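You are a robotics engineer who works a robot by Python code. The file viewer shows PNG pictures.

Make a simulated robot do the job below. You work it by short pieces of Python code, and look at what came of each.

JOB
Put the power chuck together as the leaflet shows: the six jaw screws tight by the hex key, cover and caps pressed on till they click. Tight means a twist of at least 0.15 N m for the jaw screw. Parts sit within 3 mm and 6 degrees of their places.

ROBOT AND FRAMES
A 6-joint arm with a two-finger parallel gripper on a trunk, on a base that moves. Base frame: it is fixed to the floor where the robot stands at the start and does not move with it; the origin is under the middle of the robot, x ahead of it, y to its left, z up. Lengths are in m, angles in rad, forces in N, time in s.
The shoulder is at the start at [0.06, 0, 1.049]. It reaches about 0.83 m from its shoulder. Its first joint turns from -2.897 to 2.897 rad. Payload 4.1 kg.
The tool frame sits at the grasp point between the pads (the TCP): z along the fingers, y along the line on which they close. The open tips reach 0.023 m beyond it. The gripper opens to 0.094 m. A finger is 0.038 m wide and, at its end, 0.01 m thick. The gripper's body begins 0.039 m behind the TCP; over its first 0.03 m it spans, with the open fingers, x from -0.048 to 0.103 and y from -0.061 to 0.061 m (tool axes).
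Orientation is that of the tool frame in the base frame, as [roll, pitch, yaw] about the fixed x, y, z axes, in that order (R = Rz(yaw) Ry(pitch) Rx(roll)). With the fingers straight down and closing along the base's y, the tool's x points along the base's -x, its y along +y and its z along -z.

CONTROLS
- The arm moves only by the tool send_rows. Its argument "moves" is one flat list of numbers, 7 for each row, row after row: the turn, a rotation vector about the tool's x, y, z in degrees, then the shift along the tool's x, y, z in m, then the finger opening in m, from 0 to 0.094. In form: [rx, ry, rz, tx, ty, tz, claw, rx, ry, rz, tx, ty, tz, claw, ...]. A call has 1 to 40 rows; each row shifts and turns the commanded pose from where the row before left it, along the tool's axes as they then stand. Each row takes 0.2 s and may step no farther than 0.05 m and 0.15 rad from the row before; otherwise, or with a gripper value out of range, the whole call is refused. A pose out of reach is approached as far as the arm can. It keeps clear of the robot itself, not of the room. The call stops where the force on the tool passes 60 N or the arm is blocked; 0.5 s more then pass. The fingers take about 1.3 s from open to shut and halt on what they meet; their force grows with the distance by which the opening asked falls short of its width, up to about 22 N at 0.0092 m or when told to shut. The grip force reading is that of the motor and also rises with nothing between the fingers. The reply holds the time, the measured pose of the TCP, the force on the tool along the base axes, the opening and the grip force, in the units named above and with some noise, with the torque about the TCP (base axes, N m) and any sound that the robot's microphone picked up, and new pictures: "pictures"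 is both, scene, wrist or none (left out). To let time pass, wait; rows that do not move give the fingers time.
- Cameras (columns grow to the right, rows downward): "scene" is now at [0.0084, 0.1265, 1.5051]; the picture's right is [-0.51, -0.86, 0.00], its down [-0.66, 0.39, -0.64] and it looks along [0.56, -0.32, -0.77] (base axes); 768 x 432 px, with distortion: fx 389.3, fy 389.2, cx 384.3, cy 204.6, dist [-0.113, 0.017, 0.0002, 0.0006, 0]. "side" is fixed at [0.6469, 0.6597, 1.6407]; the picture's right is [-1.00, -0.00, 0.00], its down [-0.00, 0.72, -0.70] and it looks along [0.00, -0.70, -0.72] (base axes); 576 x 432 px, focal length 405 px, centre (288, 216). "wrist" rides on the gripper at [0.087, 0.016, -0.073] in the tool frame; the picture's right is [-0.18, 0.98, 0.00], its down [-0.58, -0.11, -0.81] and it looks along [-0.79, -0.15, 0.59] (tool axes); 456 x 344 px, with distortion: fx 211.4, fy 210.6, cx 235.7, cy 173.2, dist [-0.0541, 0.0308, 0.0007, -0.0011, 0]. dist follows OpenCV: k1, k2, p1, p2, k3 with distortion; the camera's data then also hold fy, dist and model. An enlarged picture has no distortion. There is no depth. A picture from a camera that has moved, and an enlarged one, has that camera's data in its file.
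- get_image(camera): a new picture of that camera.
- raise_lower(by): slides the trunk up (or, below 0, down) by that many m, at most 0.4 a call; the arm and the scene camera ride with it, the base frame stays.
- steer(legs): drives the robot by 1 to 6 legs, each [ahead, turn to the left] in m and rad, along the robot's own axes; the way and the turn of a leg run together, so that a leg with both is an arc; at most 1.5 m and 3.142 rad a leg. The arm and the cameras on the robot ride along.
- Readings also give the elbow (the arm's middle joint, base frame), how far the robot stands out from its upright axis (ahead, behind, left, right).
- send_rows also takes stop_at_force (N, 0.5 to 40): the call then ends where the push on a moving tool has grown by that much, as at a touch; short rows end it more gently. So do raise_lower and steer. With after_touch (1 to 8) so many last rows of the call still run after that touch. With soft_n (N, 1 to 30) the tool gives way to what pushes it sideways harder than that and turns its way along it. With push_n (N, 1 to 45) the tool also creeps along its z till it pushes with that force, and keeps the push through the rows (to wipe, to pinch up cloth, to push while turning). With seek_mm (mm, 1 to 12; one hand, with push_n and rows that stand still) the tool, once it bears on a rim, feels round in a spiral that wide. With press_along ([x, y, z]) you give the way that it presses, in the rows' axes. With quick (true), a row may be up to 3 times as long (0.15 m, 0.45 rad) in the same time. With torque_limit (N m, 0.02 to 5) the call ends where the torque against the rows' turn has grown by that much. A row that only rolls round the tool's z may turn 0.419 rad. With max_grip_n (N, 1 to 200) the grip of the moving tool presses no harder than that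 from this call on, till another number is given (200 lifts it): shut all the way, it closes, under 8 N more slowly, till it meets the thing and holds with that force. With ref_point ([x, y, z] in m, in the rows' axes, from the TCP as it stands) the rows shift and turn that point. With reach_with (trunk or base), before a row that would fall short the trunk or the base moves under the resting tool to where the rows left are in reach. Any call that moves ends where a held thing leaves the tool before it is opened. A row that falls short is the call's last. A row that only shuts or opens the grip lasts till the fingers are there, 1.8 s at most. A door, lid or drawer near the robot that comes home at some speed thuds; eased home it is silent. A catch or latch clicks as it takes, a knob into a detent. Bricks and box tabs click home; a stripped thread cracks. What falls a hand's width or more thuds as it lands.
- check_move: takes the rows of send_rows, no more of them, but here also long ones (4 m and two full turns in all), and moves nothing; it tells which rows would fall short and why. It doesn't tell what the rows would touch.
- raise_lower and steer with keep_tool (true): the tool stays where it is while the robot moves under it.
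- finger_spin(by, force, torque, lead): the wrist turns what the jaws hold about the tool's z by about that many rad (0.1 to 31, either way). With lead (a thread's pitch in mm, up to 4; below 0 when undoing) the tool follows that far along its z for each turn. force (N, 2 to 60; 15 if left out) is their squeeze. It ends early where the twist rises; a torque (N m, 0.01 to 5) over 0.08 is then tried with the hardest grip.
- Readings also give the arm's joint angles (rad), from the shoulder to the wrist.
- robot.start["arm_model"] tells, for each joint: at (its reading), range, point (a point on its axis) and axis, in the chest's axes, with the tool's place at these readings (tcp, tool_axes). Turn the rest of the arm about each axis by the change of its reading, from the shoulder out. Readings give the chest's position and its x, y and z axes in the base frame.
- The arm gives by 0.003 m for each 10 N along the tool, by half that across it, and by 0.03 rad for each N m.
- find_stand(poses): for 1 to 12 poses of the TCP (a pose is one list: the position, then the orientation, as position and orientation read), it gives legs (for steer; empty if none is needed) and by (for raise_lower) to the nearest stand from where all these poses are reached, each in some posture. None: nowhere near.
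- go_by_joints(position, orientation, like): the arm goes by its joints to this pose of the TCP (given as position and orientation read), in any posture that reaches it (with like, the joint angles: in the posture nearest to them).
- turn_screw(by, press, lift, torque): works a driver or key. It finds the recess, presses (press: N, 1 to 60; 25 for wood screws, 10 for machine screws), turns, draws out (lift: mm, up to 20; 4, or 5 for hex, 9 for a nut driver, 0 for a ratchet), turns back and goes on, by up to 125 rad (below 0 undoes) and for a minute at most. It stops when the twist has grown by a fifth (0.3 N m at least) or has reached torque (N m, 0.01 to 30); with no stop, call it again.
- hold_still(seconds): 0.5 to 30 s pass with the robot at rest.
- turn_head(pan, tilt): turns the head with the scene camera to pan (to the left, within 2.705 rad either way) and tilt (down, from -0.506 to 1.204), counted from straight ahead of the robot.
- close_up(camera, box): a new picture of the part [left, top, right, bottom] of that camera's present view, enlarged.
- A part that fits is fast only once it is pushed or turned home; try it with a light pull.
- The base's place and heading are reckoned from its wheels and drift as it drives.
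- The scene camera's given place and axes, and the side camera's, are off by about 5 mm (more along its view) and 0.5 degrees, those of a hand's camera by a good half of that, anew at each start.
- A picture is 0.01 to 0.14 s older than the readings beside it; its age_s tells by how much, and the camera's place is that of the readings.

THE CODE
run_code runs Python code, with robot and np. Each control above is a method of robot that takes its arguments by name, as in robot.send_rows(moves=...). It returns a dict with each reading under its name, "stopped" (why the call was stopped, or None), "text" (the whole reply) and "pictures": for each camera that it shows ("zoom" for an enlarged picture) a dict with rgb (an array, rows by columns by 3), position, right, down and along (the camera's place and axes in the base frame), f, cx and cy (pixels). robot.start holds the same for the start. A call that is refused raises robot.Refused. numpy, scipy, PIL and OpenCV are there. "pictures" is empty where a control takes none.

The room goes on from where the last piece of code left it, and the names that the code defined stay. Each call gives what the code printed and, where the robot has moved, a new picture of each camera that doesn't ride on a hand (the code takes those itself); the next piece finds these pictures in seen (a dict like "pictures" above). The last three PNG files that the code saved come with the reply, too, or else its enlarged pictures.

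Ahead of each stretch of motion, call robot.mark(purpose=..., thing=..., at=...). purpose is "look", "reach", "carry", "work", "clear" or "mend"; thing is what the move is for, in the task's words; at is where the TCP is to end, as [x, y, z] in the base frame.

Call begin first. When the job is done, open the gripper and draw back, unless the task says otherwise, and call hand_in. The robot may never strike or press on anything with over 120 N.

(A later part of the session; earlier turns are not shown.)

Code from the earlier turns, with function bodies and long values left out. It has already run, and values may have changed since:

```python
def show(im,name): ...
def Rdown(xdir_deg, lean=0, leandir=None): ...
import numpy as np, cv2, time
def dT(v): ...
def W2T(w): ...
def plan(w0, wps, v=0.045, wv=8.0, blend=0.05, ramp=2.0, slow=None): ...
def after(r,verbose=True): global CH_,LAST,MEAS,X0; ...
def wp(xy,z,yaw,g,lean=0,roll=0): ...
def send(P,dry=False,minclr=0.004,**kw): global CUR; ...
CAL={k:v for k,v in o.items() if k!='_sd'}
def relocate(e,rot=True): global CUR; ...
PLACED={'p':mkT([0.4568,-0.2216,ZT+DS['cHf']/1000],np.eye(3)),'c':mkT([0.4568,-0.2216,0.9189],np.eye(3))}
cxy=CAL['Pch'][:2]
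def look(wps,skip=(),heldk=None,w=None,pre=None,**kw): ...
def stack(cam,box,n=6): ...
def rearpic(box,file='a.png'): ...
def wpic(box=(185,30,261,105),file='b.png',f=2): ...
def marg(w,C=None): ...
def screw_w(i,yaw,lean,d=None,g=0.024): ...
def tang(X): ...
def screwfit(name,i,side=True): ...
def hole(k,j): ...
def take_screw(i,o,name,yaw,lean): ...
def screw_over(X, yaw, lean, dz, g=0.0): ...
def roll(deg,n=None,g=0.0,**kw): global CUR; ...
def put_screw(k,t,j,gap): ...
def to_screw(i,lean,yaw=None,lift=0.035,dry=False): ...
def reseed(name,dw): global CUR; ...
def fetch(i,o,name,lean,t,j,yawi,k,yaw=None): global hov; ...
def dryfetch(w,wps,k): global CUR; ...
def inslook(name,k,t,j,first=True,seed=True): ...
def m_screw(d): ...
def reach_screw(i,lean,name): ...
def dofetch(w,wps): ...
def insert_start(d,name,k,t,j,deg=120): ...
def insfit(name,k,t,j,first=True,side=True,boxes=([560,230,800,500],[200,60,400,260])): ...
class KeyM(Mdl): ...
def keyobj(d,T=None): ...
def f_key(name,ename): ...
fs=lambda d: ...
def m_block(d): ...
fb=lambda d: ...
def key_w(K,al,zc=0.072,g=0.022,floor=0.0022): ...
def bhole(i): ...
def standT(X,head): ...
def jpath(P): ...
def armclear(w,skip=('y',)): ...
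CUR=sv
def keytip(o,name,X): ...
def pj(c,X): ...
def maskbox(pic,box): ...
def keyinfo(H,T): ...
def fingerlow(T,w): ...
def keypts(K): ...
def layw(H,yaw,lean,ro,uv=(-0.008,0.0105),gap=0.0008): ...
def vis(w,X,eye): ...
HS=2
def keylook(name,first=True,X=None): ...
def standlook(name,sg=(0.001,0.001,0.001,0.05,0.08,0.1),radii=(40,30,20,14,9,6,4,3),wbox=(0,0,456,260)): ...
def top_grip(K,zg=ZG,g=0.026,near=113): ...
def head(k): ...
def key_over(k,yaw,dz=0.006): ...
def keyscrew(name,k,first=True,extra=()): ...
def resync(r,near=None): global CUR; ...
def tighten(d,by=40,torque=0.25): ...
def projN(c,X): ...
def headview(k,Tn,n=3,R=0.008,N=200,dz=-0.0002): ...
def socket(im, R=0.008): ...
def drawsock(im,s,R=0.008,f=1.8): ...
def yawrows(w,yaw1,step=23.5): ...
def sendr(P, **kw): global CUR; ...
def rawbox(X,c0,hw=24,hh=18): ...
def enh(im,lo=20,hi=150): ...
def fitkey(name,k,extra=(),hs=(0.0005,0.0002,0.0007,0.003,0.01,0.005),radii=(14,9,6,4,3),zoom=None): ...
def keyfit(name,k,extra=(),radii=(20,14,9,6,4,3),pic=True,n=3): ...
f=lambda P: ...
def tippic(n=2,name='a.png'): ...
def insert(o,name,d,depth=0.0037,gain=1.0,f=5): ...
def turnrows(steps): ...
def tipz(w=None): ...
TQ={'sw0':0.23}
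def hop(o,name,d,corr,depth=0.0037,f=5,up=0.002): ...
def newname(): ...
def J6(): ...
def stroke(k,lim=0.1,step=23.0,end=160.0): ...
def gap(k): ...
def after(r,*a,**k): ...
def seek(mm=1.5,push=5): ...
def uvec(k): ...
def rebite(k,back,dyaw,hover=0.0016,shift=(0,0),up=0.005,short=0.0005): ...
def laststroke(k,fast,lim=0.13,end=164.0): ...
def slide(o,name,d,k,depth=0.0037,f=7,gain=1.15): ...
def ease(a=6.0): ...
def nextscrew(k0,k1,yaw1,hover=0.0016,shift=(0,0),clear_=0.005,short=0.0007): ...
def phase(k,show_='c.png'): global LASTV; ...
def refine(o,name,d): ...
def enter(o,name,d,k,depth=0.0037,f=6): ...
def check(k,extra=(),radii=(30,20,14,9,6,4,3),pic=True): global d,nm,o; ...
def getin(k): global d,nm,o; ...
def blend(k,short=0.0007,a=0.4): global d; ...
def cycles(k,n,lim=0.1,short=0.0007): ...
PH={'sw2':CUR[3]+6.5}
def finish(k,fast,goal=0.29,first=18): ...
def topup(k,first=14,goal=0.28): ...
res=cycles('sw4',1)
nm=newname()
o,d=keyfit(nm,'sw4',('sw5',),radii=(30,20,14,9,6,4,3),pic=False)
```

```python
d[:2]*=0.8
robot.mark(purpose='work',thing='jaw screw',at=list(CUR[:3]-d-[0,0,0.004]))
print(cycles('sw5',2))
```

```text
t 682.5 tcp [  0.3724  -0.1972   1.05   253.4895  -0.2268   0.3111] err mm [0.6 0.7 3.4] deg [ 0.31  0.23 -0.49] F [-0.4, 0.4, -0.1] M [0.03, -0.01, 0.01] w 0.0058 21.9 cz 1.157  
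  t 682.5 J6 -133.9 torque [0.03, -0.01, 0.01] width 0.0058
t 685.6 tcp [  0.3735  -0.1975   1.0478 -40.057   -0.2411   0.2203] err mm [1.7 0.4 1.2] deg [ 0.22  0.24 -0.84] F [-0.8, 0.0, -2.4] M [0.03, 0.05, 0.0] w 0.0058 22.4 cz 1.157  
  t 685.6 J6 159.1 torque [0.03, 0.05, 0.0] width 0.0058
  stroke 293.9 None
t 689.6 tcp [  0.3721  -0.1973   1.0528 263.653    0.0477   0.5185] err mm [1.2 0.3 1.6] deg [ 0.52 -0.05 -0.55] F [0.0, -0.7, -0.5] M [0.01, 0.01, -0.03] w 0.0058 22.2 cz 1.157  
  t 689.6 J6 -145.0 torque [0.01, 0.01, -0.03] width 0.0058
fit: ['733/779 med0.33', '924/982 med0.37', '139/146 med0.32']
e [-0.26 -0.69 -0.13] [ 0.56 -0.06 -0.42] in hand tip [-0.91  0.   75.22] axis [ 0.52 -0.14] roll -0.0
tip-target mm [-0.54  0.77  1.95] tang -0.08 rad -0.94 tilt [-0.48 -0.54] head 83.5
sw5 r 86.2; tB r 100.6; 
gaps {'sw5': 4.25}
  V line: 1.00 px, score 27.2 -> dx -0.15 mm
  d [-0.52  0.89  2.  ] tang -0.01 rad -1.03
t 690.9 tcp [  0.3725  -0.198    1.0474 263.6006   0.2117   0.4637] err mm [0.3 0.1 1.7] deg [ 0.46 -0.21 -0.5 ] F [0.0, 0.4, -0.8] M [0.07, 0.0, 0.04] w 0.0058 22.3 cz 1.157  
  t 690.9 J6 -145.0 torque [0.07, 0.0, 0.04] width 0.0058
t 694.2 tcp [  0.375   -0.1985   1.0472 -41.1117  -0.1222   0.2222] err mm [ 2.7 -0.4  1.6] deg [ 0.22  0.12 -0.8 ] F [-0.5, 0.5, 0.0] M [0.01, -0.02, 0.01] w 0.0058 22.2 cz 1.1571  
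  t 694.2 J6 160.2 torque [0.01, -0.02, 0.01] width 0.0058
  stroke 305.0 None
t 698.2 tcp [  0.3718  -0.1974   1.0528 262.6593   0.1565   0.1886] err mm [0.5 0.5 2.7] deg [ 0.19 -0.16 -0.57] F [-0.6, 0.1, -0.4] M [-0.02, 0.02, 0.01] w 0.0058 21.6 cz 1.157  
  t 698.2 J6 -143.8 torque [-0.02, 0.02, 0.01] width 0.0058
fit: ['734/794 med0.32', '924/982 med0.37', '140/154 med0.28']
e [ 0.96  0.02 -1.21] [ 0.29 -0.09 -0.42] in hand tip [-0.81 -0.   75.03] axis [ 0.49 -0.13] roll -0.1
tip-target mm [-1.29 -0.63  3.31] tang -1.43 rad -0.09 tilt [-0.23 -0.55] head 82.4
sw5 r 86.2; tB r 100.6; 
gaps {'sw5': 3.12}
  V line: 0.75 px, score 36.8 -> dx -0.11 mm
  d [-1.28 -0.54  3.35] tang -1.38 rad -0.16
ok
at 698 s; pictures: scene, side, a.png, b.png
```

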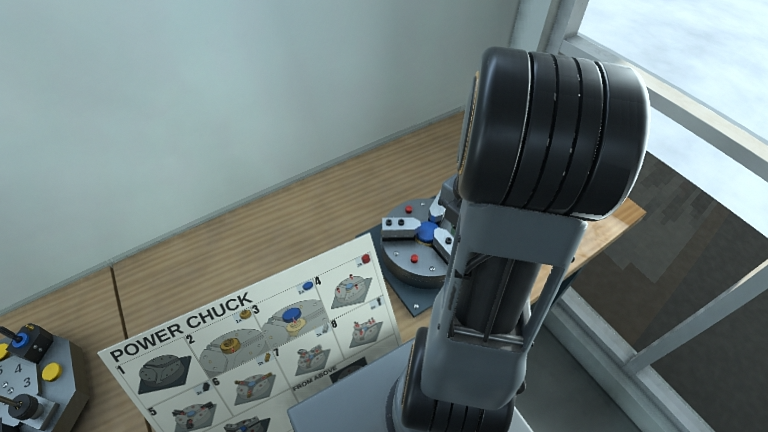

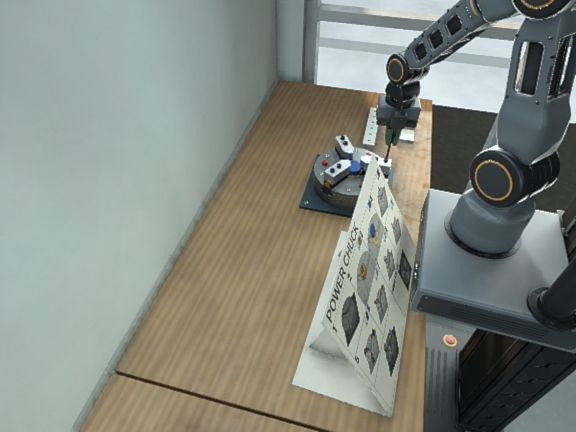

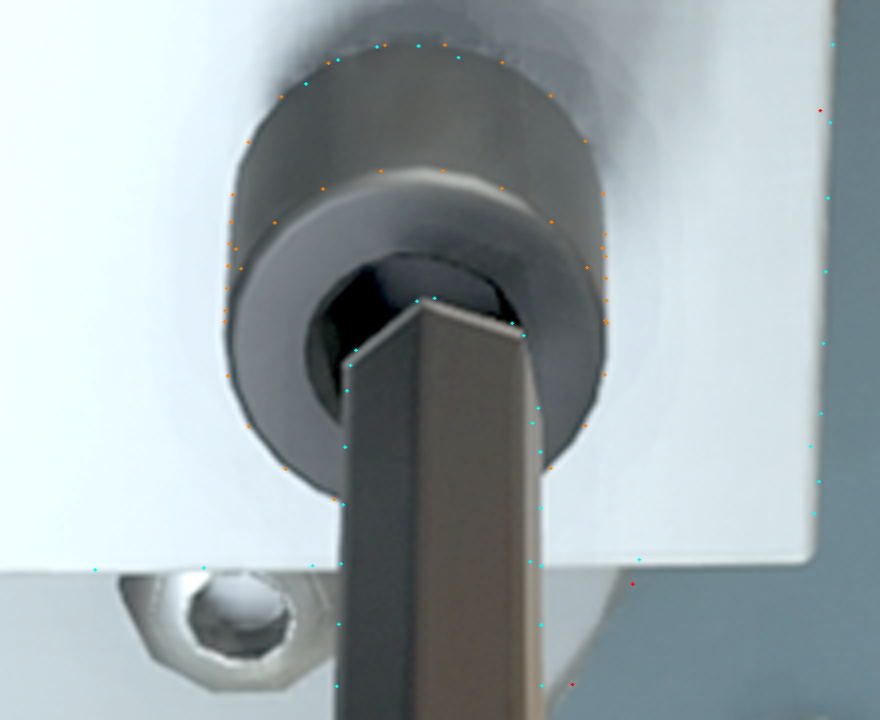

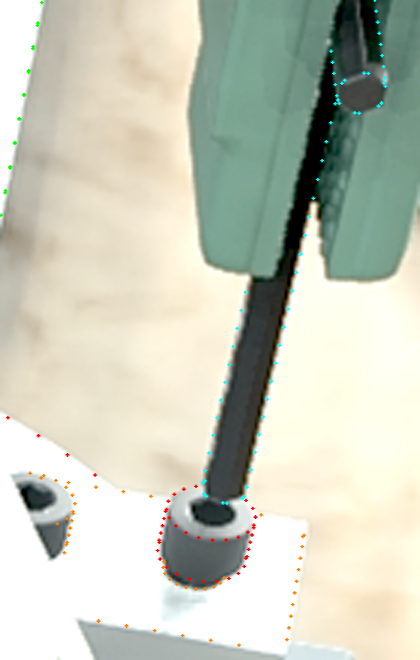

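```python
print(cycles('sw5',2))
```

```text
t 699.5 tcp [  0.3736  -0.198    1.0446 262.6279   0.2008   0.1277] err mm [1.3 0.5 0.4] deg [ 0.13 -0.2  -0.54] F [-0.3, -0.2, -0.1] M [0.01, -0.02, 0.03] w 0.0058 21.7 cz 1.157  
  t 699.5 J6 -143.5 torque [0.01, -0.02, 0.03] width 0.0058
t 702.9 tcp [  0.3731  -0.1968   1.0443 -40.799   -0.2176   0.1418] err mm [0.8 1.8 0. ] deg [ 0.14  0.22 -0.64] F [-1.2, -1.3, -0.7] M [-0.09, 0.09, -0.01] w 0.0058 22.8 cz 1.1571  
  t 702.9 J6 160.2 torque [-0.09, 0.09, -0.01] width 0.0058
  stroke 303.5 None
t 706.8 tcp [  0.3727  -0.1974   1.0496 263.2504  -0.0028   0.2365] err mm [1.4 0.9 0.8] deg [ 0.24  0.   -0.69] F [0.0, 0.3, -0.6] M [-0.02, 0.02, -0.02] w 0.0058 21.7 cz 1.157  
  t 706.8 J6 -144.2 torque [-0.02, 0.02, -0.02] width 0.0058
fit: ['729/782 med0.31', '919/975 med0.37', '128/143 med0.27']
e [-1.15  0.18  0.48] [ 0.32 -0.07 -0.58] in hand tip [-0.85  0.02 75.06] axis [ 0.49 -0.16] roll -0.1
tip-target mm [-1.14  0.99  1.32] tang -0.50 rad -1.42 tilt [-0.23 -0.54] head 83.0
sw5 r 86.2; tB r 100.6; 
gaps {'sw5': 2.08}
  V line: 0.75 px, score 24.3 -> dx -0.11 mm
  d [-1.13  1.08  1.36] tang -0.45 rad -1.49
t 708.3 tcp [  0.3737  -0.1989   1.0443 263.2264   0.1712   0.0676] err mm [ 1.3 -1.   1. ] deg [ 0.07 -0.17 -0.67] F [-0.9, 1.9, 0.1] M [0.07, 0.05, -0.01] w 0.0058 22.2 cz 1.157  
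  t 708.3 J6 -144.1 torque [0.07, 0.05, -0.01] width 0.0058
t 711.6 tcp [  0.3733  -0.1986   1.0446 -40.6035  -0.4099   0.2096] err mm [ 1.  -0.7  1.4] deg [ 0.21  0.41 -0.94] F [-0.1, 0.5, 0.4] M [0.07, 0.03, 0.0] w 0.0058 21.6 cz 1.157  
  t 711.6 J6 159.8 torque [0.07, 0.03, 0.0] width 0.0058
  stroke 304.1 None
t 715.4 tcp [  0.3727  -0.1967   1.0479 263.2912  -0.1451   0.4181] err mm [1.2 0.9 0.2] deg [ 0.42  0.14 -0.83] F [0.6, 0.7, -0.5] M [0.03, 0.0, -0.01] w 0.0058 22.1 cz 1.157  
  t 715.4 J6 -144.5 torque [0.03, 0.0, -0.01] width 0.0058
fit: ['723/777 med0.32', '916/970 med0.36', '131/143 med0.28']
e [ 0.07 -0.43  0.22] [ 0.55  0.06 -0.78] in hand tip [-0.89 -0.   75.08] axis [ 0.5  -0.17] roll -0.2
tip-target mm [-0.3   0.25  1.51] tang -0.14 rad -0.36 tilt [-0.43 -0.39] head 83.1
sw5 r 86.2; tB r 100.6; 
gaps {'sw5': 1.11}
  V line: 0.75 px, score 25.6 -> dx -0.11 mm
  d [-0.29  0.34  1.55] tang -0.09 rad -0.44
ok
at 715 s; pictures: scene, side, a.png, b.png
```

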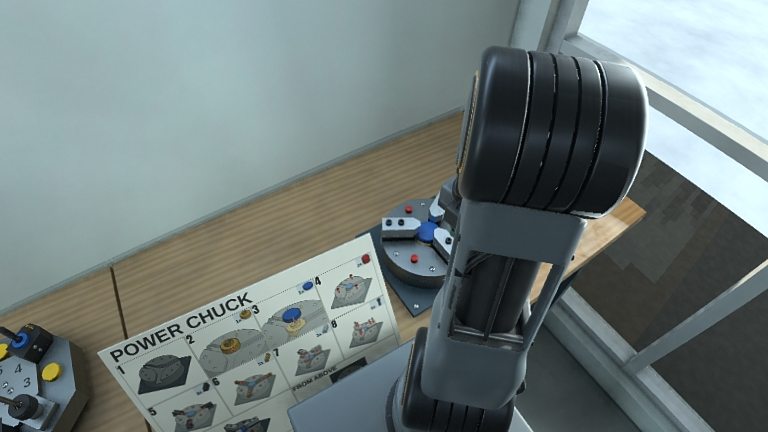

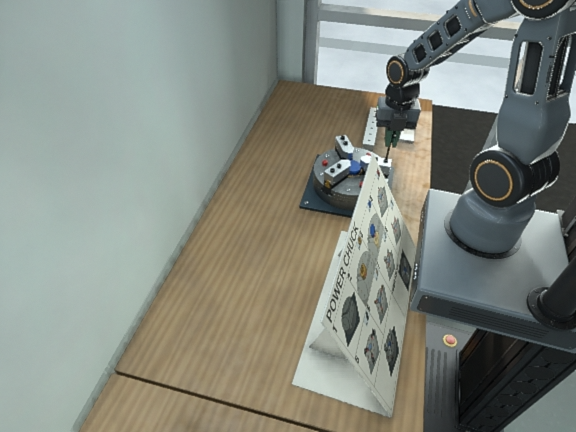

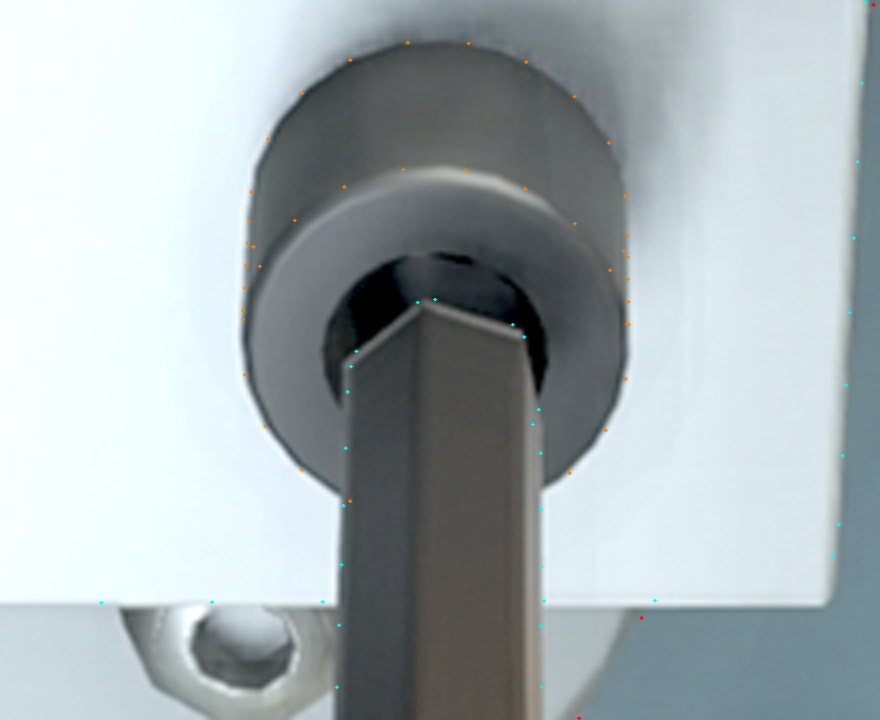

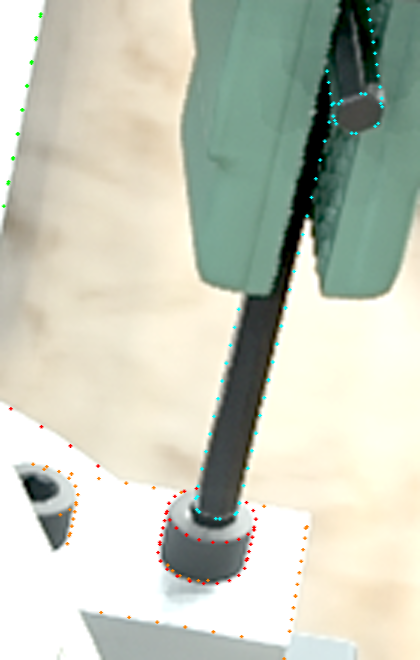

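```python
def finish(k,fast,goal=0.29,first=18,jmax=146):
    if not getin(k): return 'rim'
    r=laststroke(k,fast,end=162)
    if r['stopped'] and J6()<jmax:
        if topup(k,first=first,goal=goal): return 'tight'
    T=LAST['torque'][2]; print('rebite at',T)
    if T>0.06: ease(5); b=0
    else: b=2 if r['stopped'] else 4
    rebite(k,b,120,short=0.0007,hover=0.0018); check(k); blend(k,a=0.25)
    if not getin(k): return 'rim'
    if r['stopped']: return 'tight' if topup(k,first=(first+3 if T<=0.06 else 10),goal=goal) else 'short'
    r=laststroke(k,0,end=162)
    if not r['stopped']: return 'short'
    return 'tight' if topup(k,first=first,goal=goal) else 'short'
print(finish('sw5',207,first=18,goal=0.30))
_=tippic()
```

```text
t 717.0 tcp [  0.3738  -0.1983   1.0464 263.1491   0.0446   0.5675] err mm [2.3 1.1 0.9] deg [ 0.57 -0.05 -0.69] F [-0.3, 0.6, 0.7] M [0.0, 0.0, -0.03] w 0.0058 22.1 cz 1.157 STOP: stopped in row 5: t
  t 717.0 J6 -144.5 torque [0.0, 0.0, -0.03] width 0.0058
fit: ['721/777 med0.31', '922/971 med0.37', '131/143 med0.27']
e [-0.63 -0.49  0.05] [ 0.57  0.04 -0.61] in hand tip [-1.21 -0.01 75.07] axis [ 0.72 -0.19] roll -0.2
tip-target mm [-0.05 -0.43 -0.58] tang -0.26 rad 0.35 tilt [-0.46 -0.63] head 82.9
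sw5 r 86.2; tB r 100.6; 
gaps {'sw5': 1.17}
  V line: -5.75 px, score -0.0 -> dx 0.86 mm
  slide
t 718.5 tcp [  0.3735  -0.1972   1.0437 263.1208   0.0871   0.2847] err mm [1.4 1.2 1.4] deg [ 0.28 -0.09 -0.66] F [-1.7, 1.8, 0.7] M [0.14, 0.07, 0.01] w 0.0058 21.5 cz 1.157  
  t 718.5 J6 -144.2 torque [0.14, 0.07, 0.01] width 0.0058
t 722.2 tcp [ 0.374  -0.1972  1.0436 -4.1765 -0.3467  0.1074] err mm [1.9 1.1 1.5] deg [ 0.11  0.35 -0.76] F [0.0, -0.4, 0.0] M [-0.02, 0.02, 0.03] w 0.0058 23.1 cz 1.157 STOP: stopped in row 16: the 
  t 722.2 J6 123.2 torque [-0.02, 0.02, 0.03] width 0.0058
  stroke 267.4 stopped in row 16: the torque grew by the amount asked; the commanded pose is now the measured one
t 723.4 tcp [  0.3742  -0.1982   1.0422 -21.8539  -0.4228   0.3264] err mm [2.  0.1 0. ] deg [ 0.33  0.42 -1.09] F [-0.1, 0.0, -2.7] M [0.01, -0.01, 0.29] w 0.0058 21.8 cz 1.157  
  t 723.4 J6 140.8 torque [0.01, -0.01, 0.29] width 0.0058
   +18.0 deg: 0.29
tight
at 723 s; pictures: scene, side, b.png, a.png
```

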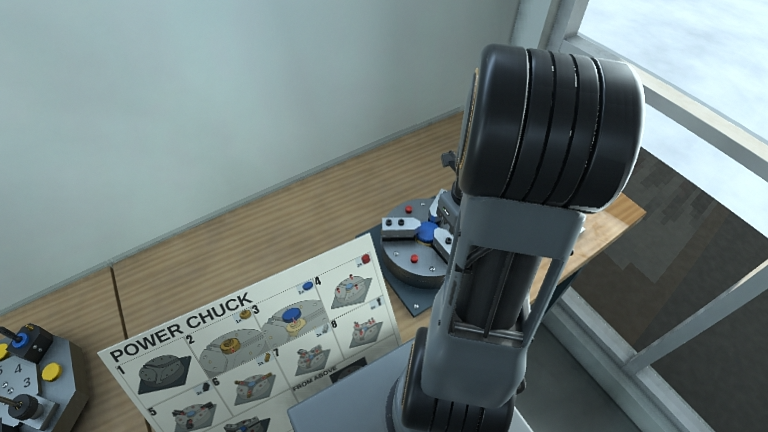

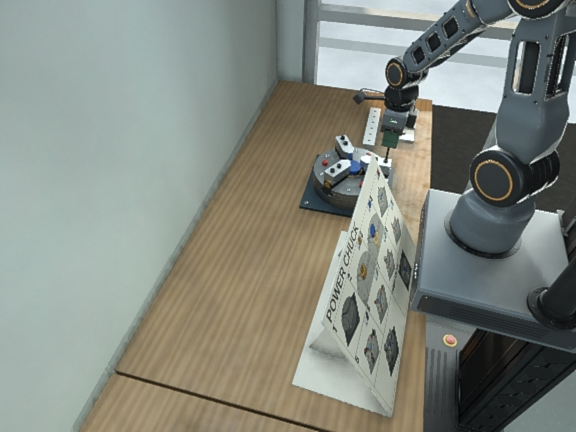

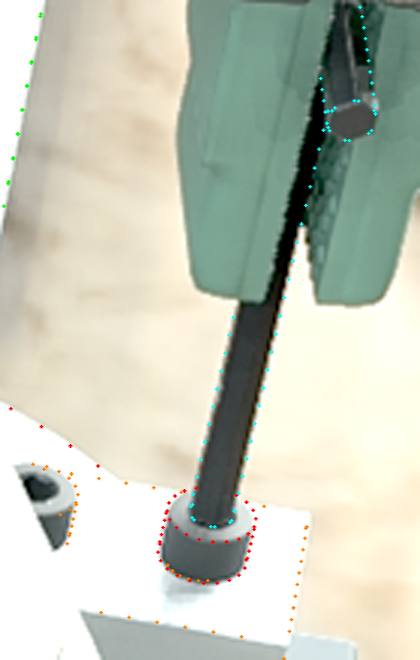

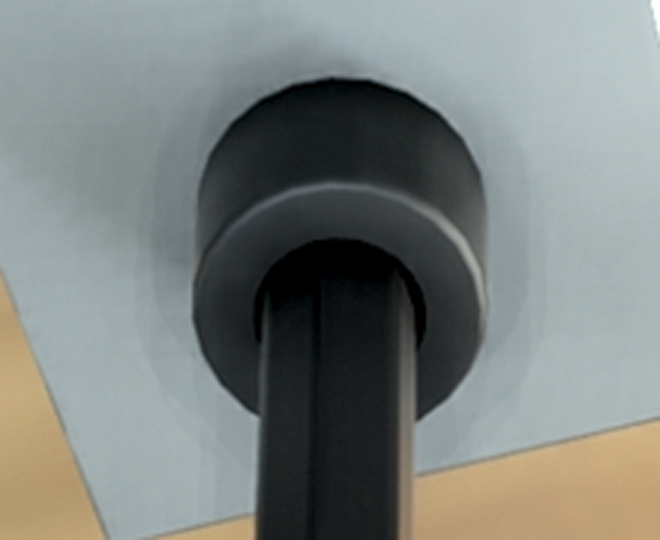

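```python
nm=newname(); o,d=keyfit(nm,'sw5',('sw4',),radii=(30,20,14,9,6,4,3),pic=False)
s,im=phase('sw4'); show(im,'c.png'); print(PH)
relocate(o['e'+nm],rot=False); CUR[3]+=0.7
ease(6)
r=nextscrew('sw5','sw4',81.5,hover=0.002,short=0.0006); check('sw4',('sw5',))
```

```text
fit: ['255/271 med0.33', '931/981 med0.35', '101/109 med0.49']
e [ 1.27 -1.1   0.  ] [ 0.38  0.28 -1.01] in hand tip [-1.34  0.09 74.83] axis [ 0.48 -0.17] roll -0.2
tip-target mm [ 0.03  0.14 -2.81] tang 0.10 rad -0.11 tilt [ 0.1  -0.27] head 157.9
sw5 r 86.2; tB r 100.5; sw4 r 60.2; 
gaps {'sw5': 0.28, 'sw4': 0.05}
sw4 [ 0.3458 24.      0.0003 -0.0003]
{'sw2': np.float64(141.9381951971692), 'sw3': np.float64(103.3880418485477), 'sw4': np.float64(-38.884495206164175)}
t 724.0 tcp [  0.3742  -0.1974   1.0453 -16.421   -0.291    0.343 ] err mm [0.5 0.3 3.1] deg [0.34 0.29 0.18] F [-0.4, -0.2, -1.4] M [-0.05, 0.01, 0.01] w 0.0058 21.9 cz 1.1571  
  t 724.0 J6 135.3 torque [-0.05, 0.01, 0.01] width 0.0058
   eased 6 0.01
t 726.3 tcp [ 0.3992 -0.2051  1.0491 81.7714 -0.4821 -0.224 ] err mm [1.5 0.3 2.4] deg [-0.22  0.48 -0.27] F [-0.8, 0.1, 0.2] M [0.0, -0.01, 0.01] w 0.0058 21.8 cz 1.157  
  t 726.3 J6 40.2 torque [0.0, -0.01, 0.01] width 0.0058
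fit: ['620/670 med0.34', '846/896 med0.38', '131/147 med0.27']
e [ 0.8   0.11 -1.  ] [-0.19  0.42 -0.24] in hand tip [-1.2  -0.09 74.73] axis [ 0.38 -0.14] roll -0.2
tip-target mm [ 0.3  -0.15  3.01] tang 0.17 rad 0.29 tilt [-0.33  0.  ] head -98.5
sw4 r 60.2; tB r 100.5; sw5 r 86.2; 
gaps {'sw4': 0.12, 'sw5': 0.3}
  V line: -2.50 px, score 26.4 -> dx 0.37 mm
  d [0.34 0.14 2.89] tang 0.37 rad 0.06
at 726 s; pictures: scene, side, c.png, a.png, b.png
```

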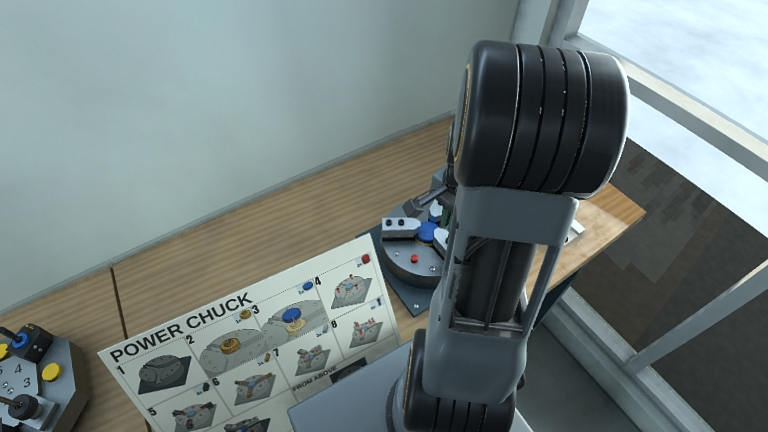

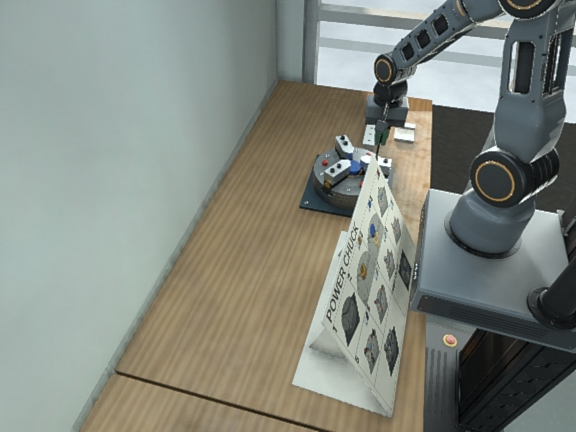

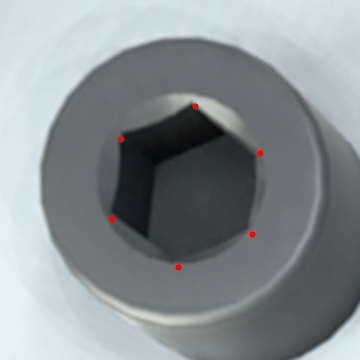

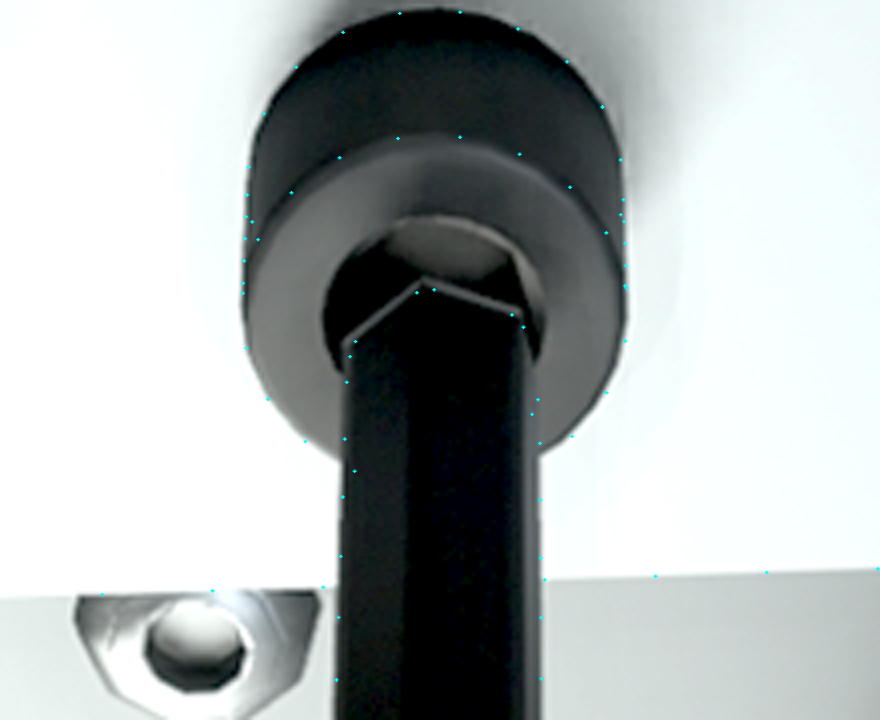

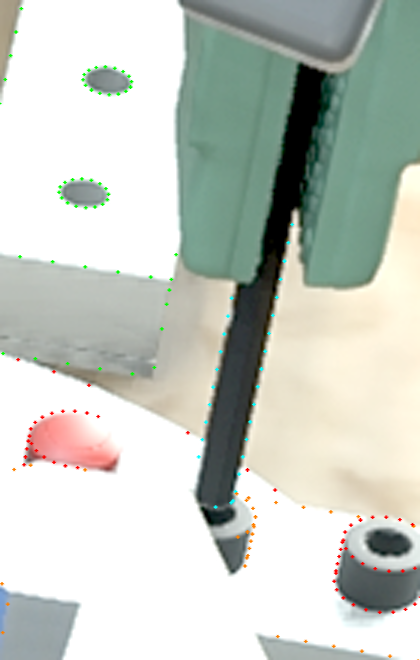

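```python
d[:2]*=1.5
robot.mark(purpose='work',thing='jaw screw',at=list(CUR[:3]-d-[0,0,0.004]))
if getin('sw4'): print(topup('sw4',first=16,goal=0.27))
_=tippic(); print(TQ)
```

```text
t 727.6 tcp [ 0.3995 -0.2046  1.0411 81.6401 -0.51   -0.244 ] err mm [ 2.1  0.4 -0. ] deg [-0.24  0.51 -0.14] F [0.1, -0.4, 0.2] M [0.01, -0.05, 0.03] w 0.0058 21.6 cz 1.157  
  t 727.6 J6 40.2 torque [0.01, -0.05, 0.03] width 0.0058
t 728.8 tcp [ 0.3992 -0.2055  1.0421 66.1424 -0.4029 -0.2945] err mm [ 1.8 -0.6  1. ] deg [-0.29  0.4  -0.64] F [2.1, -1.9, -0.2] M [-0.03, 0.01, 0.23] w 0.0058 22.1 cz 1.157  
  t 728.8 J6 55.5 torque [-0.03, 0.01, 0.23] width 0.0058
   +16.0 deg: 0.23
True
{'sw0': 0.3, 'sw1': 0.32, 'sw2': 0.27, 'sw3': 0.32, 'sw4': 0.23, 'sw5': 0.29}
at 729 s; pictures: scene, side, a.png
```

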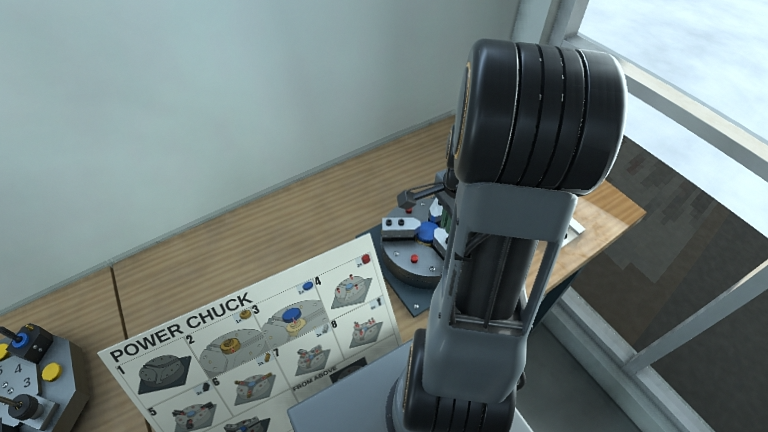

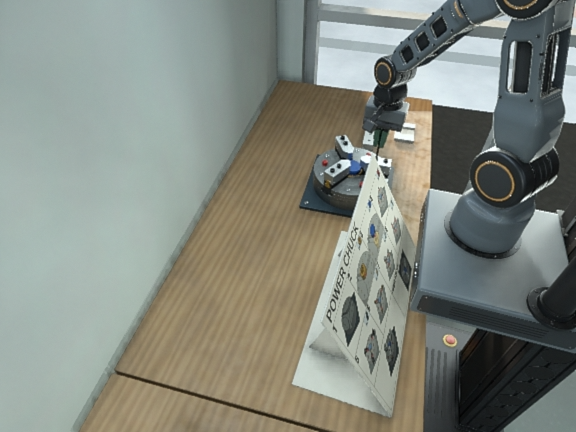

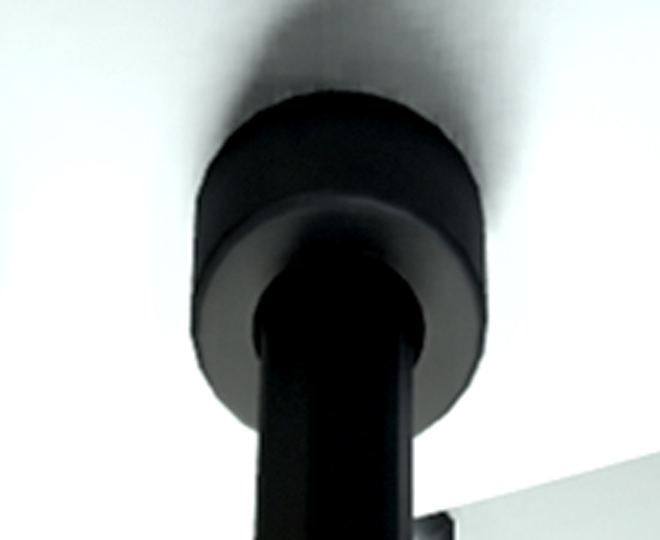

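```python
r=sendr(turnrows([3,0])); TQ['sw4']=r['torque'][2]; print(TQ)
ease(6)
nm=newname(); o,d=keyfit(nm,'sw4',('sw5',),radii=(30,20,14,9,6,4,3),pic=False)
relocate(o['e'+nm],rot=False)
_=tippic()
for n in ['KSTAND','WSTAND','KEY0','KEY1','Tr','zwall','zfloor','HS','PSI']:
    print(n,globals().get(n))
print(list(PLACED))
```

```text
t 729.3 tcp [ 0.3987 -0.2052  1.043  62.9969 -0.2813 -0.232 ] err mm [ 1.2 -0.3  1.9] deg [-0.23  0.28 -0.5 ] F [0.7, -0.5, 0.0] M [-0.03, 0.07, 0.26] w 0.0058 22.3 cz 1.157  
  t 729.3 J6 58.8 torque [-0.03, 0.07, 0.26] width 0.0058
{'sw0': 0.3, 'sw1': 0.32, 'sw2': 0.27, 'sw3': 0.32, 'sw4': 0.26, 'sw5': 0.29}
t 729.9 tcp [ 0.3982 -0.2053  1.0425 68.5728 -0.3407 -0.2832] err mm [ 0.8 -0.4  1.4] deg [-0.28  0.34 -0.07] F [0.9, -0.2, -0.4] M [0.03, -0.01, 0.03] w 0.0058 22.1 cz 1.157  
  t 729.9 J6 53.3 torque [0.03, -0.01, 0.03] width 0.0058
   eased 6 0.03
fit: ['728/780 med0.36', '821/891 med0.37', '120/131 med0.21']
e [ 0.43 -0.02  0.58] [-0.23  0.42  0.23] in hand tip [-1.16 -0.02 74.74] axis [ 0.33 -0.15] roll -0.2
tip-target mm [-0.06  0.01 -4.15] tang -0.04 rad -0.05 tilt [-0.38  0.05] head -111.9
sw4 r 60.2; tB r 100.6; sw5 r 86.2; 
gaps {'sw4': 0.1, 'sw5': 0.27}
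KSTAND [[ 0.3854  0.922   0.0361  0.3463]
 [-0.9217  0.3865 -0.0325 -0.4944]
 [-0.0439 -0.0208  0.9988  0.8518]
 [ 0.      0.      0.      1.    ]]
WSTAND [  0.363   -0.4877   0.9146 203.     -68.       0.       0.    ]
KEY0 [[ 0.9611  0.     -0.276   0.2346]
 [-0.276   0.0002 -0.9611 -0.4314]
 [ 0.      1.      0.0002  0.8638]
 [ 0.      0.      0.      1.    ]]
KEY1 [[ 0.8732  0.0034 -0.4873  0.2519]
 [-0.4873 -0.0004 -0.8732 -0.4376]
 [-0.0032  1.      0.0013  0.8638]
 [ 0.      0.      0.      1.    ]]
Tr [[ 0.9617  0.2739  0.      0.2335]
 [-0.2739  0.9617 -0.     -0.4888]
 [-0.      0.      1.      0.8484]
 [ 0.      0.      0.      1.    ]]
zwall 0.8606521955257618
zfloor 0.8507750914578134
HS 2
PSI 203.0
['p', 'c', 'k1', 'k2', 'k3', 'mC', 'mA', 'mB', 'nB', 'nA', 'nC', 'tC', 'tA', 'tB', 'sw0', 'sw1', 'sw2', 'sw3', 'sw4', 'sw5']
at 730 s; pictures: scene, side, a.png
```

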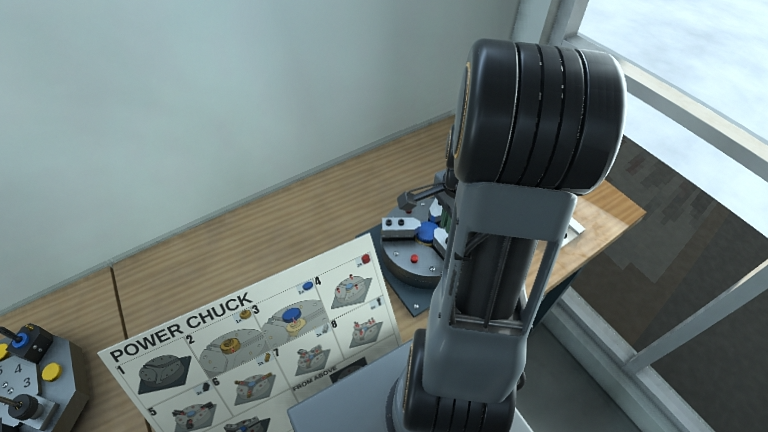

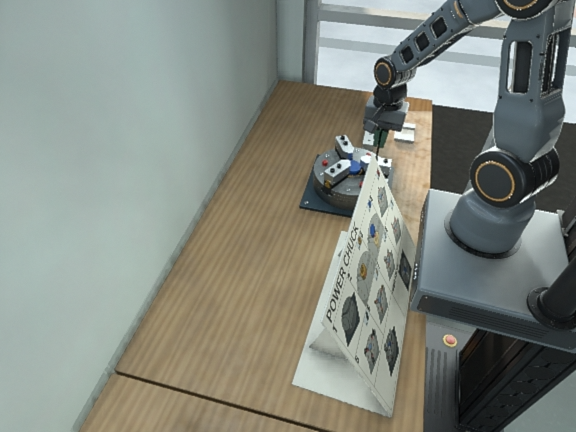

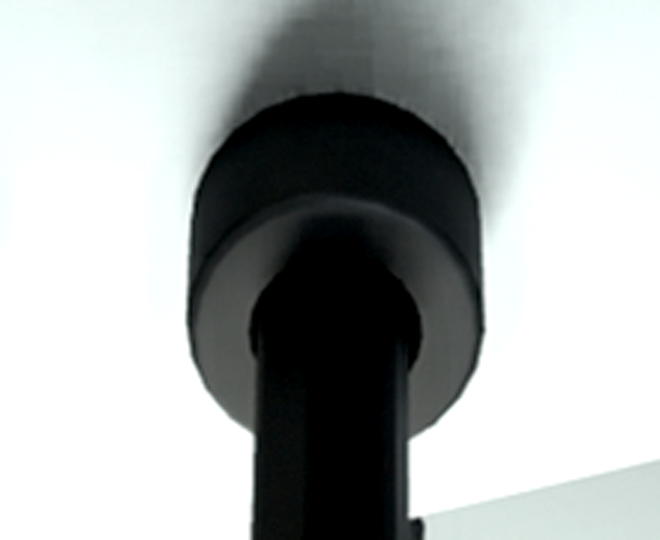

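```python
H=CAL['H0']@dT(CAL['h']); R=Rdown(113,0); c=bhole(HS)+[0,0,0.010]-R@H[:3,3]
wH=np.array(wp(c,c[2],113,0.0,0)); print(wH,marg(wH))
w1=CUR.copy(); w1[2]+=0.008; w2=CUR.copy(); w2[2]+=0.026
w3=wH.copy(); w3[:2]=CUR[:2]+0.62*(wH[:2]-CUR[:2]); w3[2]=1.045; w3[3]=98
w4=wH.copy(); w4[2]+=0.025
P=look([w2,w3,w4,wH],heldk='y',skip=('sw4',),v=0.04,wv=8,blend=0.04)
print(len(P)); print(P[:,:4].round(3))
tips=np.array([(W2T(w)@H)[:3,3] for w in P]); print((np.linalg.norm(tips[:,:2]-cxy,axis=1)*1000).round(0),tips[:,2].round(3))
```

```text
[  0.346   -0.493    0.9543 113.       0.       0.       0.    ] (array([1.83, 1.05, 1.13, 2.86, 1.04, 2.82]), array([ 1.03,  1.01,  1.17,  0.  ,  0.97, -0.18]), np.float64(0.175))
rows 11 leaf clr 0.069 joint margin [1.83 1.05 0.29 2.86 1.03 2.06] max dq 0.18
parts ((0.01, 'b', 6, 10), 0.336)
11
[[  0.398  -0.204   1.05   68.5  ]
 [  0.394  -0.225   1.064  71.902]
 [  0.387  -0.263   1.059  78.194]
 [  0.38   -0.301   1.055  84.48 ]
 [  0.373  -0.34    1.05   90.767]
 [  0.367  -0.377   1.043  96.853]
 [  0.36   -0.412   1.028 101.949]
 [  0.355  -0.445   1.008 106.474]
 [  0.349  -0.478   0.987 110.934]
 [  0.346  -0.493   0.964 113.   ]
 [  0.346  -0.493   0.954 113.   ]]
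[ 61.  62.  81. 111. 145. 180. 214. 247. 279. 294. 294.] [0.976 0.989 0.985 0.98  0.976 0.969 0.953 0.933 0.913 0.889 0.88 ]
at 730 s; pictures: none, as the robot has not moved
```

```python
w1=CUR.copy(); w1[2]+=0.007
w2=CUR.copy(); w2[2]+=0.03
P=np.vstack([w1,plan(w1,[w2,w3,w4,wH],0.04,8.0,0.04,2.0,None)]); print(P[:3,:4].round(4))
robot.mark(purpose='carry',thing='hex key',at=list(wH[:3]-[0,0,0.026]))
r=send(P)
nm=newname()
dz=LAST['position'][2]-0.0008-CUR[2]; print(dz)
o,d,Th=keylook(nm)
```

```text
[[ 0.3976 -0.2045  1.0475 68.5   ]
 [ 0.3976 -0.2045  1.0572 68.5   ]
 [ 0.3935 -0.2274  1.067  72.2685]]
rows 12 leaf clr 0.069 joint margin [1.83 1.05 0.29 2.86 1.03 2.06] max dq 0.17
t 732.6 tcp [  0.3469  -0.4941   0.9532 113.1525  -0.0867  -0.1525] err mm [ 0.9 -1.1 -1.1] deg [-0.15  0.09 -0.15] F [-0.3, 0.2, 0.4] M [-0.02, -0.01, 0.01] w 0.0058 22.1 cz 1.157  
-0.0020994853669087377
fit: ['180/186 med0.22', '595/624 med0.34', '29/30 med0.15']
e mm [ 0.4 -1.1  2.7] deg [-0.27  0.21 -0.13] sd [0.26 0.18 0.26] h mm [ 0.7 -0.1 -2.9] deg [ 0.08 -0.32 -0.33] sd [0.19 0.11 0.25]
tip-target mm [-1.01  0.27  7.25] tang -0.93 rad -0.49 tilt [-0.36 -0.03] head -67.2
at 733 s; pictures: scene, side, a.png, b.png, c.png
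```

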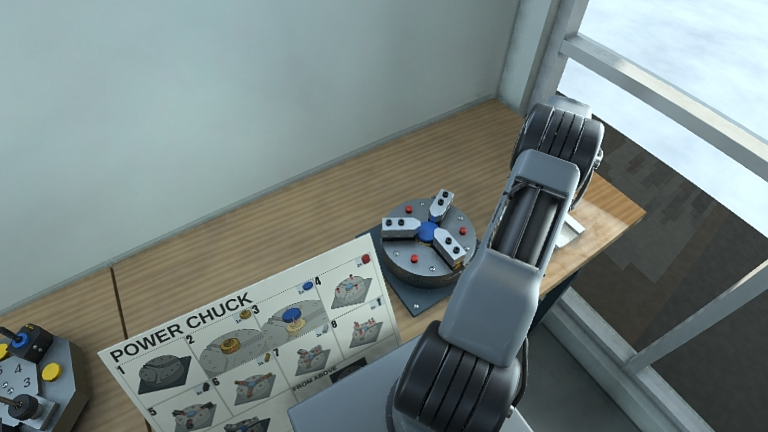

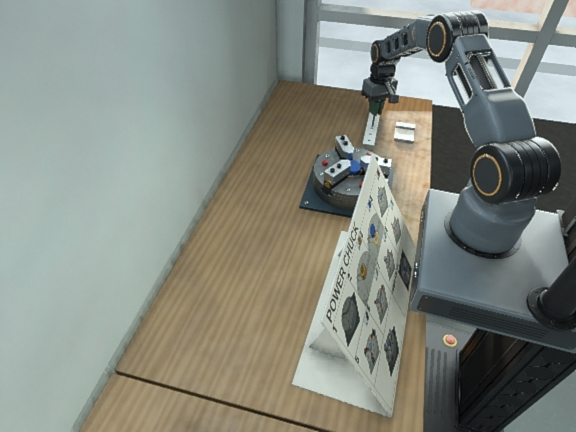

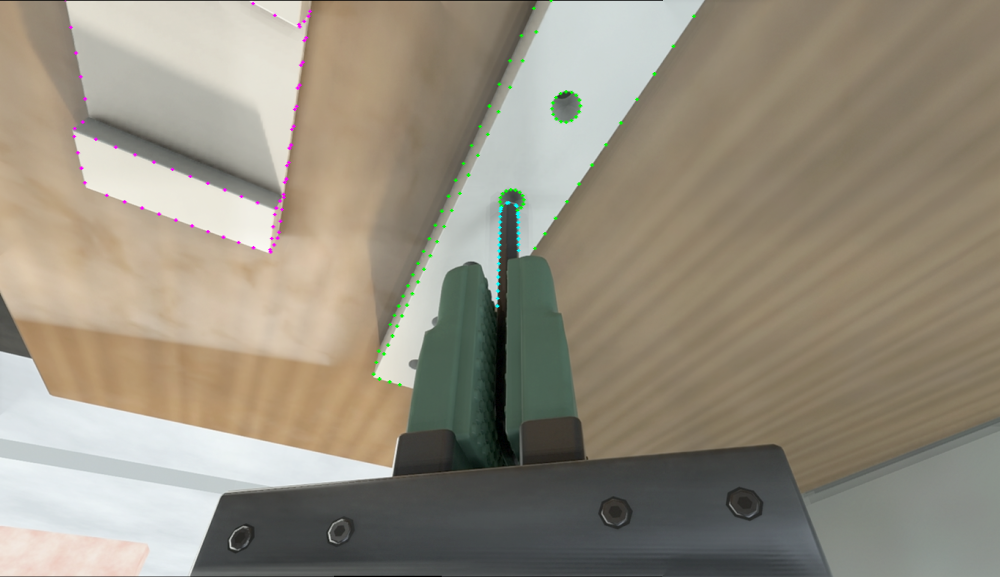

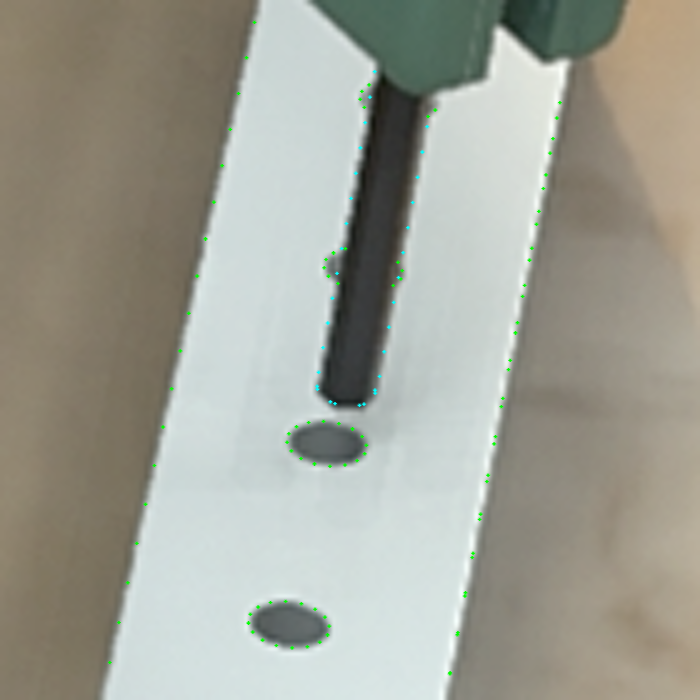

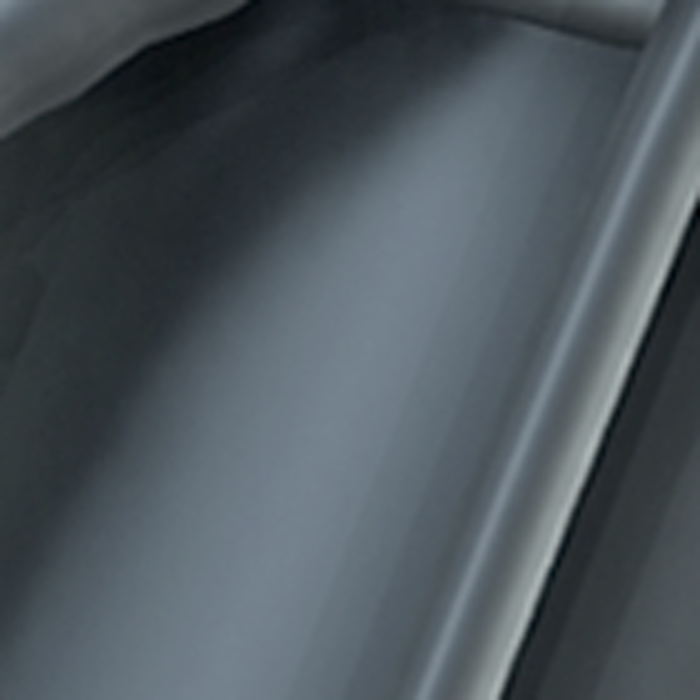

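```python
CAL['h']=o['h']; relocate(o['e'+nm],rot=False)
tg=tang(bhole(HS))
w=CUR.copy(); w[:3]+=-d+[0,0,0.002]+tg*0.0005; w0=(w+CUR)/2
r=send(np.array([w0,w]))
nm=newname(); o,d,Th=keylook(nm,first=False)
```

```text
t 733.4 tcp [  0.3494  -0.4937   0.9491 113.1464  -0.1373  -0.2499] err mm [ 3.  -0.4  2.8] deg [-0.25  0.14 -0.15] F [0.2, 0.3, -0.3] M [0.01, -0.02, 0.0] w 0.0058 21.7 cz 1.157  
fit: ['183/190 med0.24', '582/611 med0.35', '30/30 med0.16']
e mm [ 0.3  0.3 -0.7] deg [-0.32  0.26 -0.07] sd [0.24 0.17 0.26] h mm [ 0.7 -0.1 -2.9] deg [ 0.09 -0.33 -0.47] sd [0.2  0.11 0.25]
tip-target mm [0.67 0.57 2.7 ] tang 0.78 rad -0.41 tilt [-0.4  -0.09] head -67.4
at 733 s; pictures: scene, side, a.png, b.png, c.png
```

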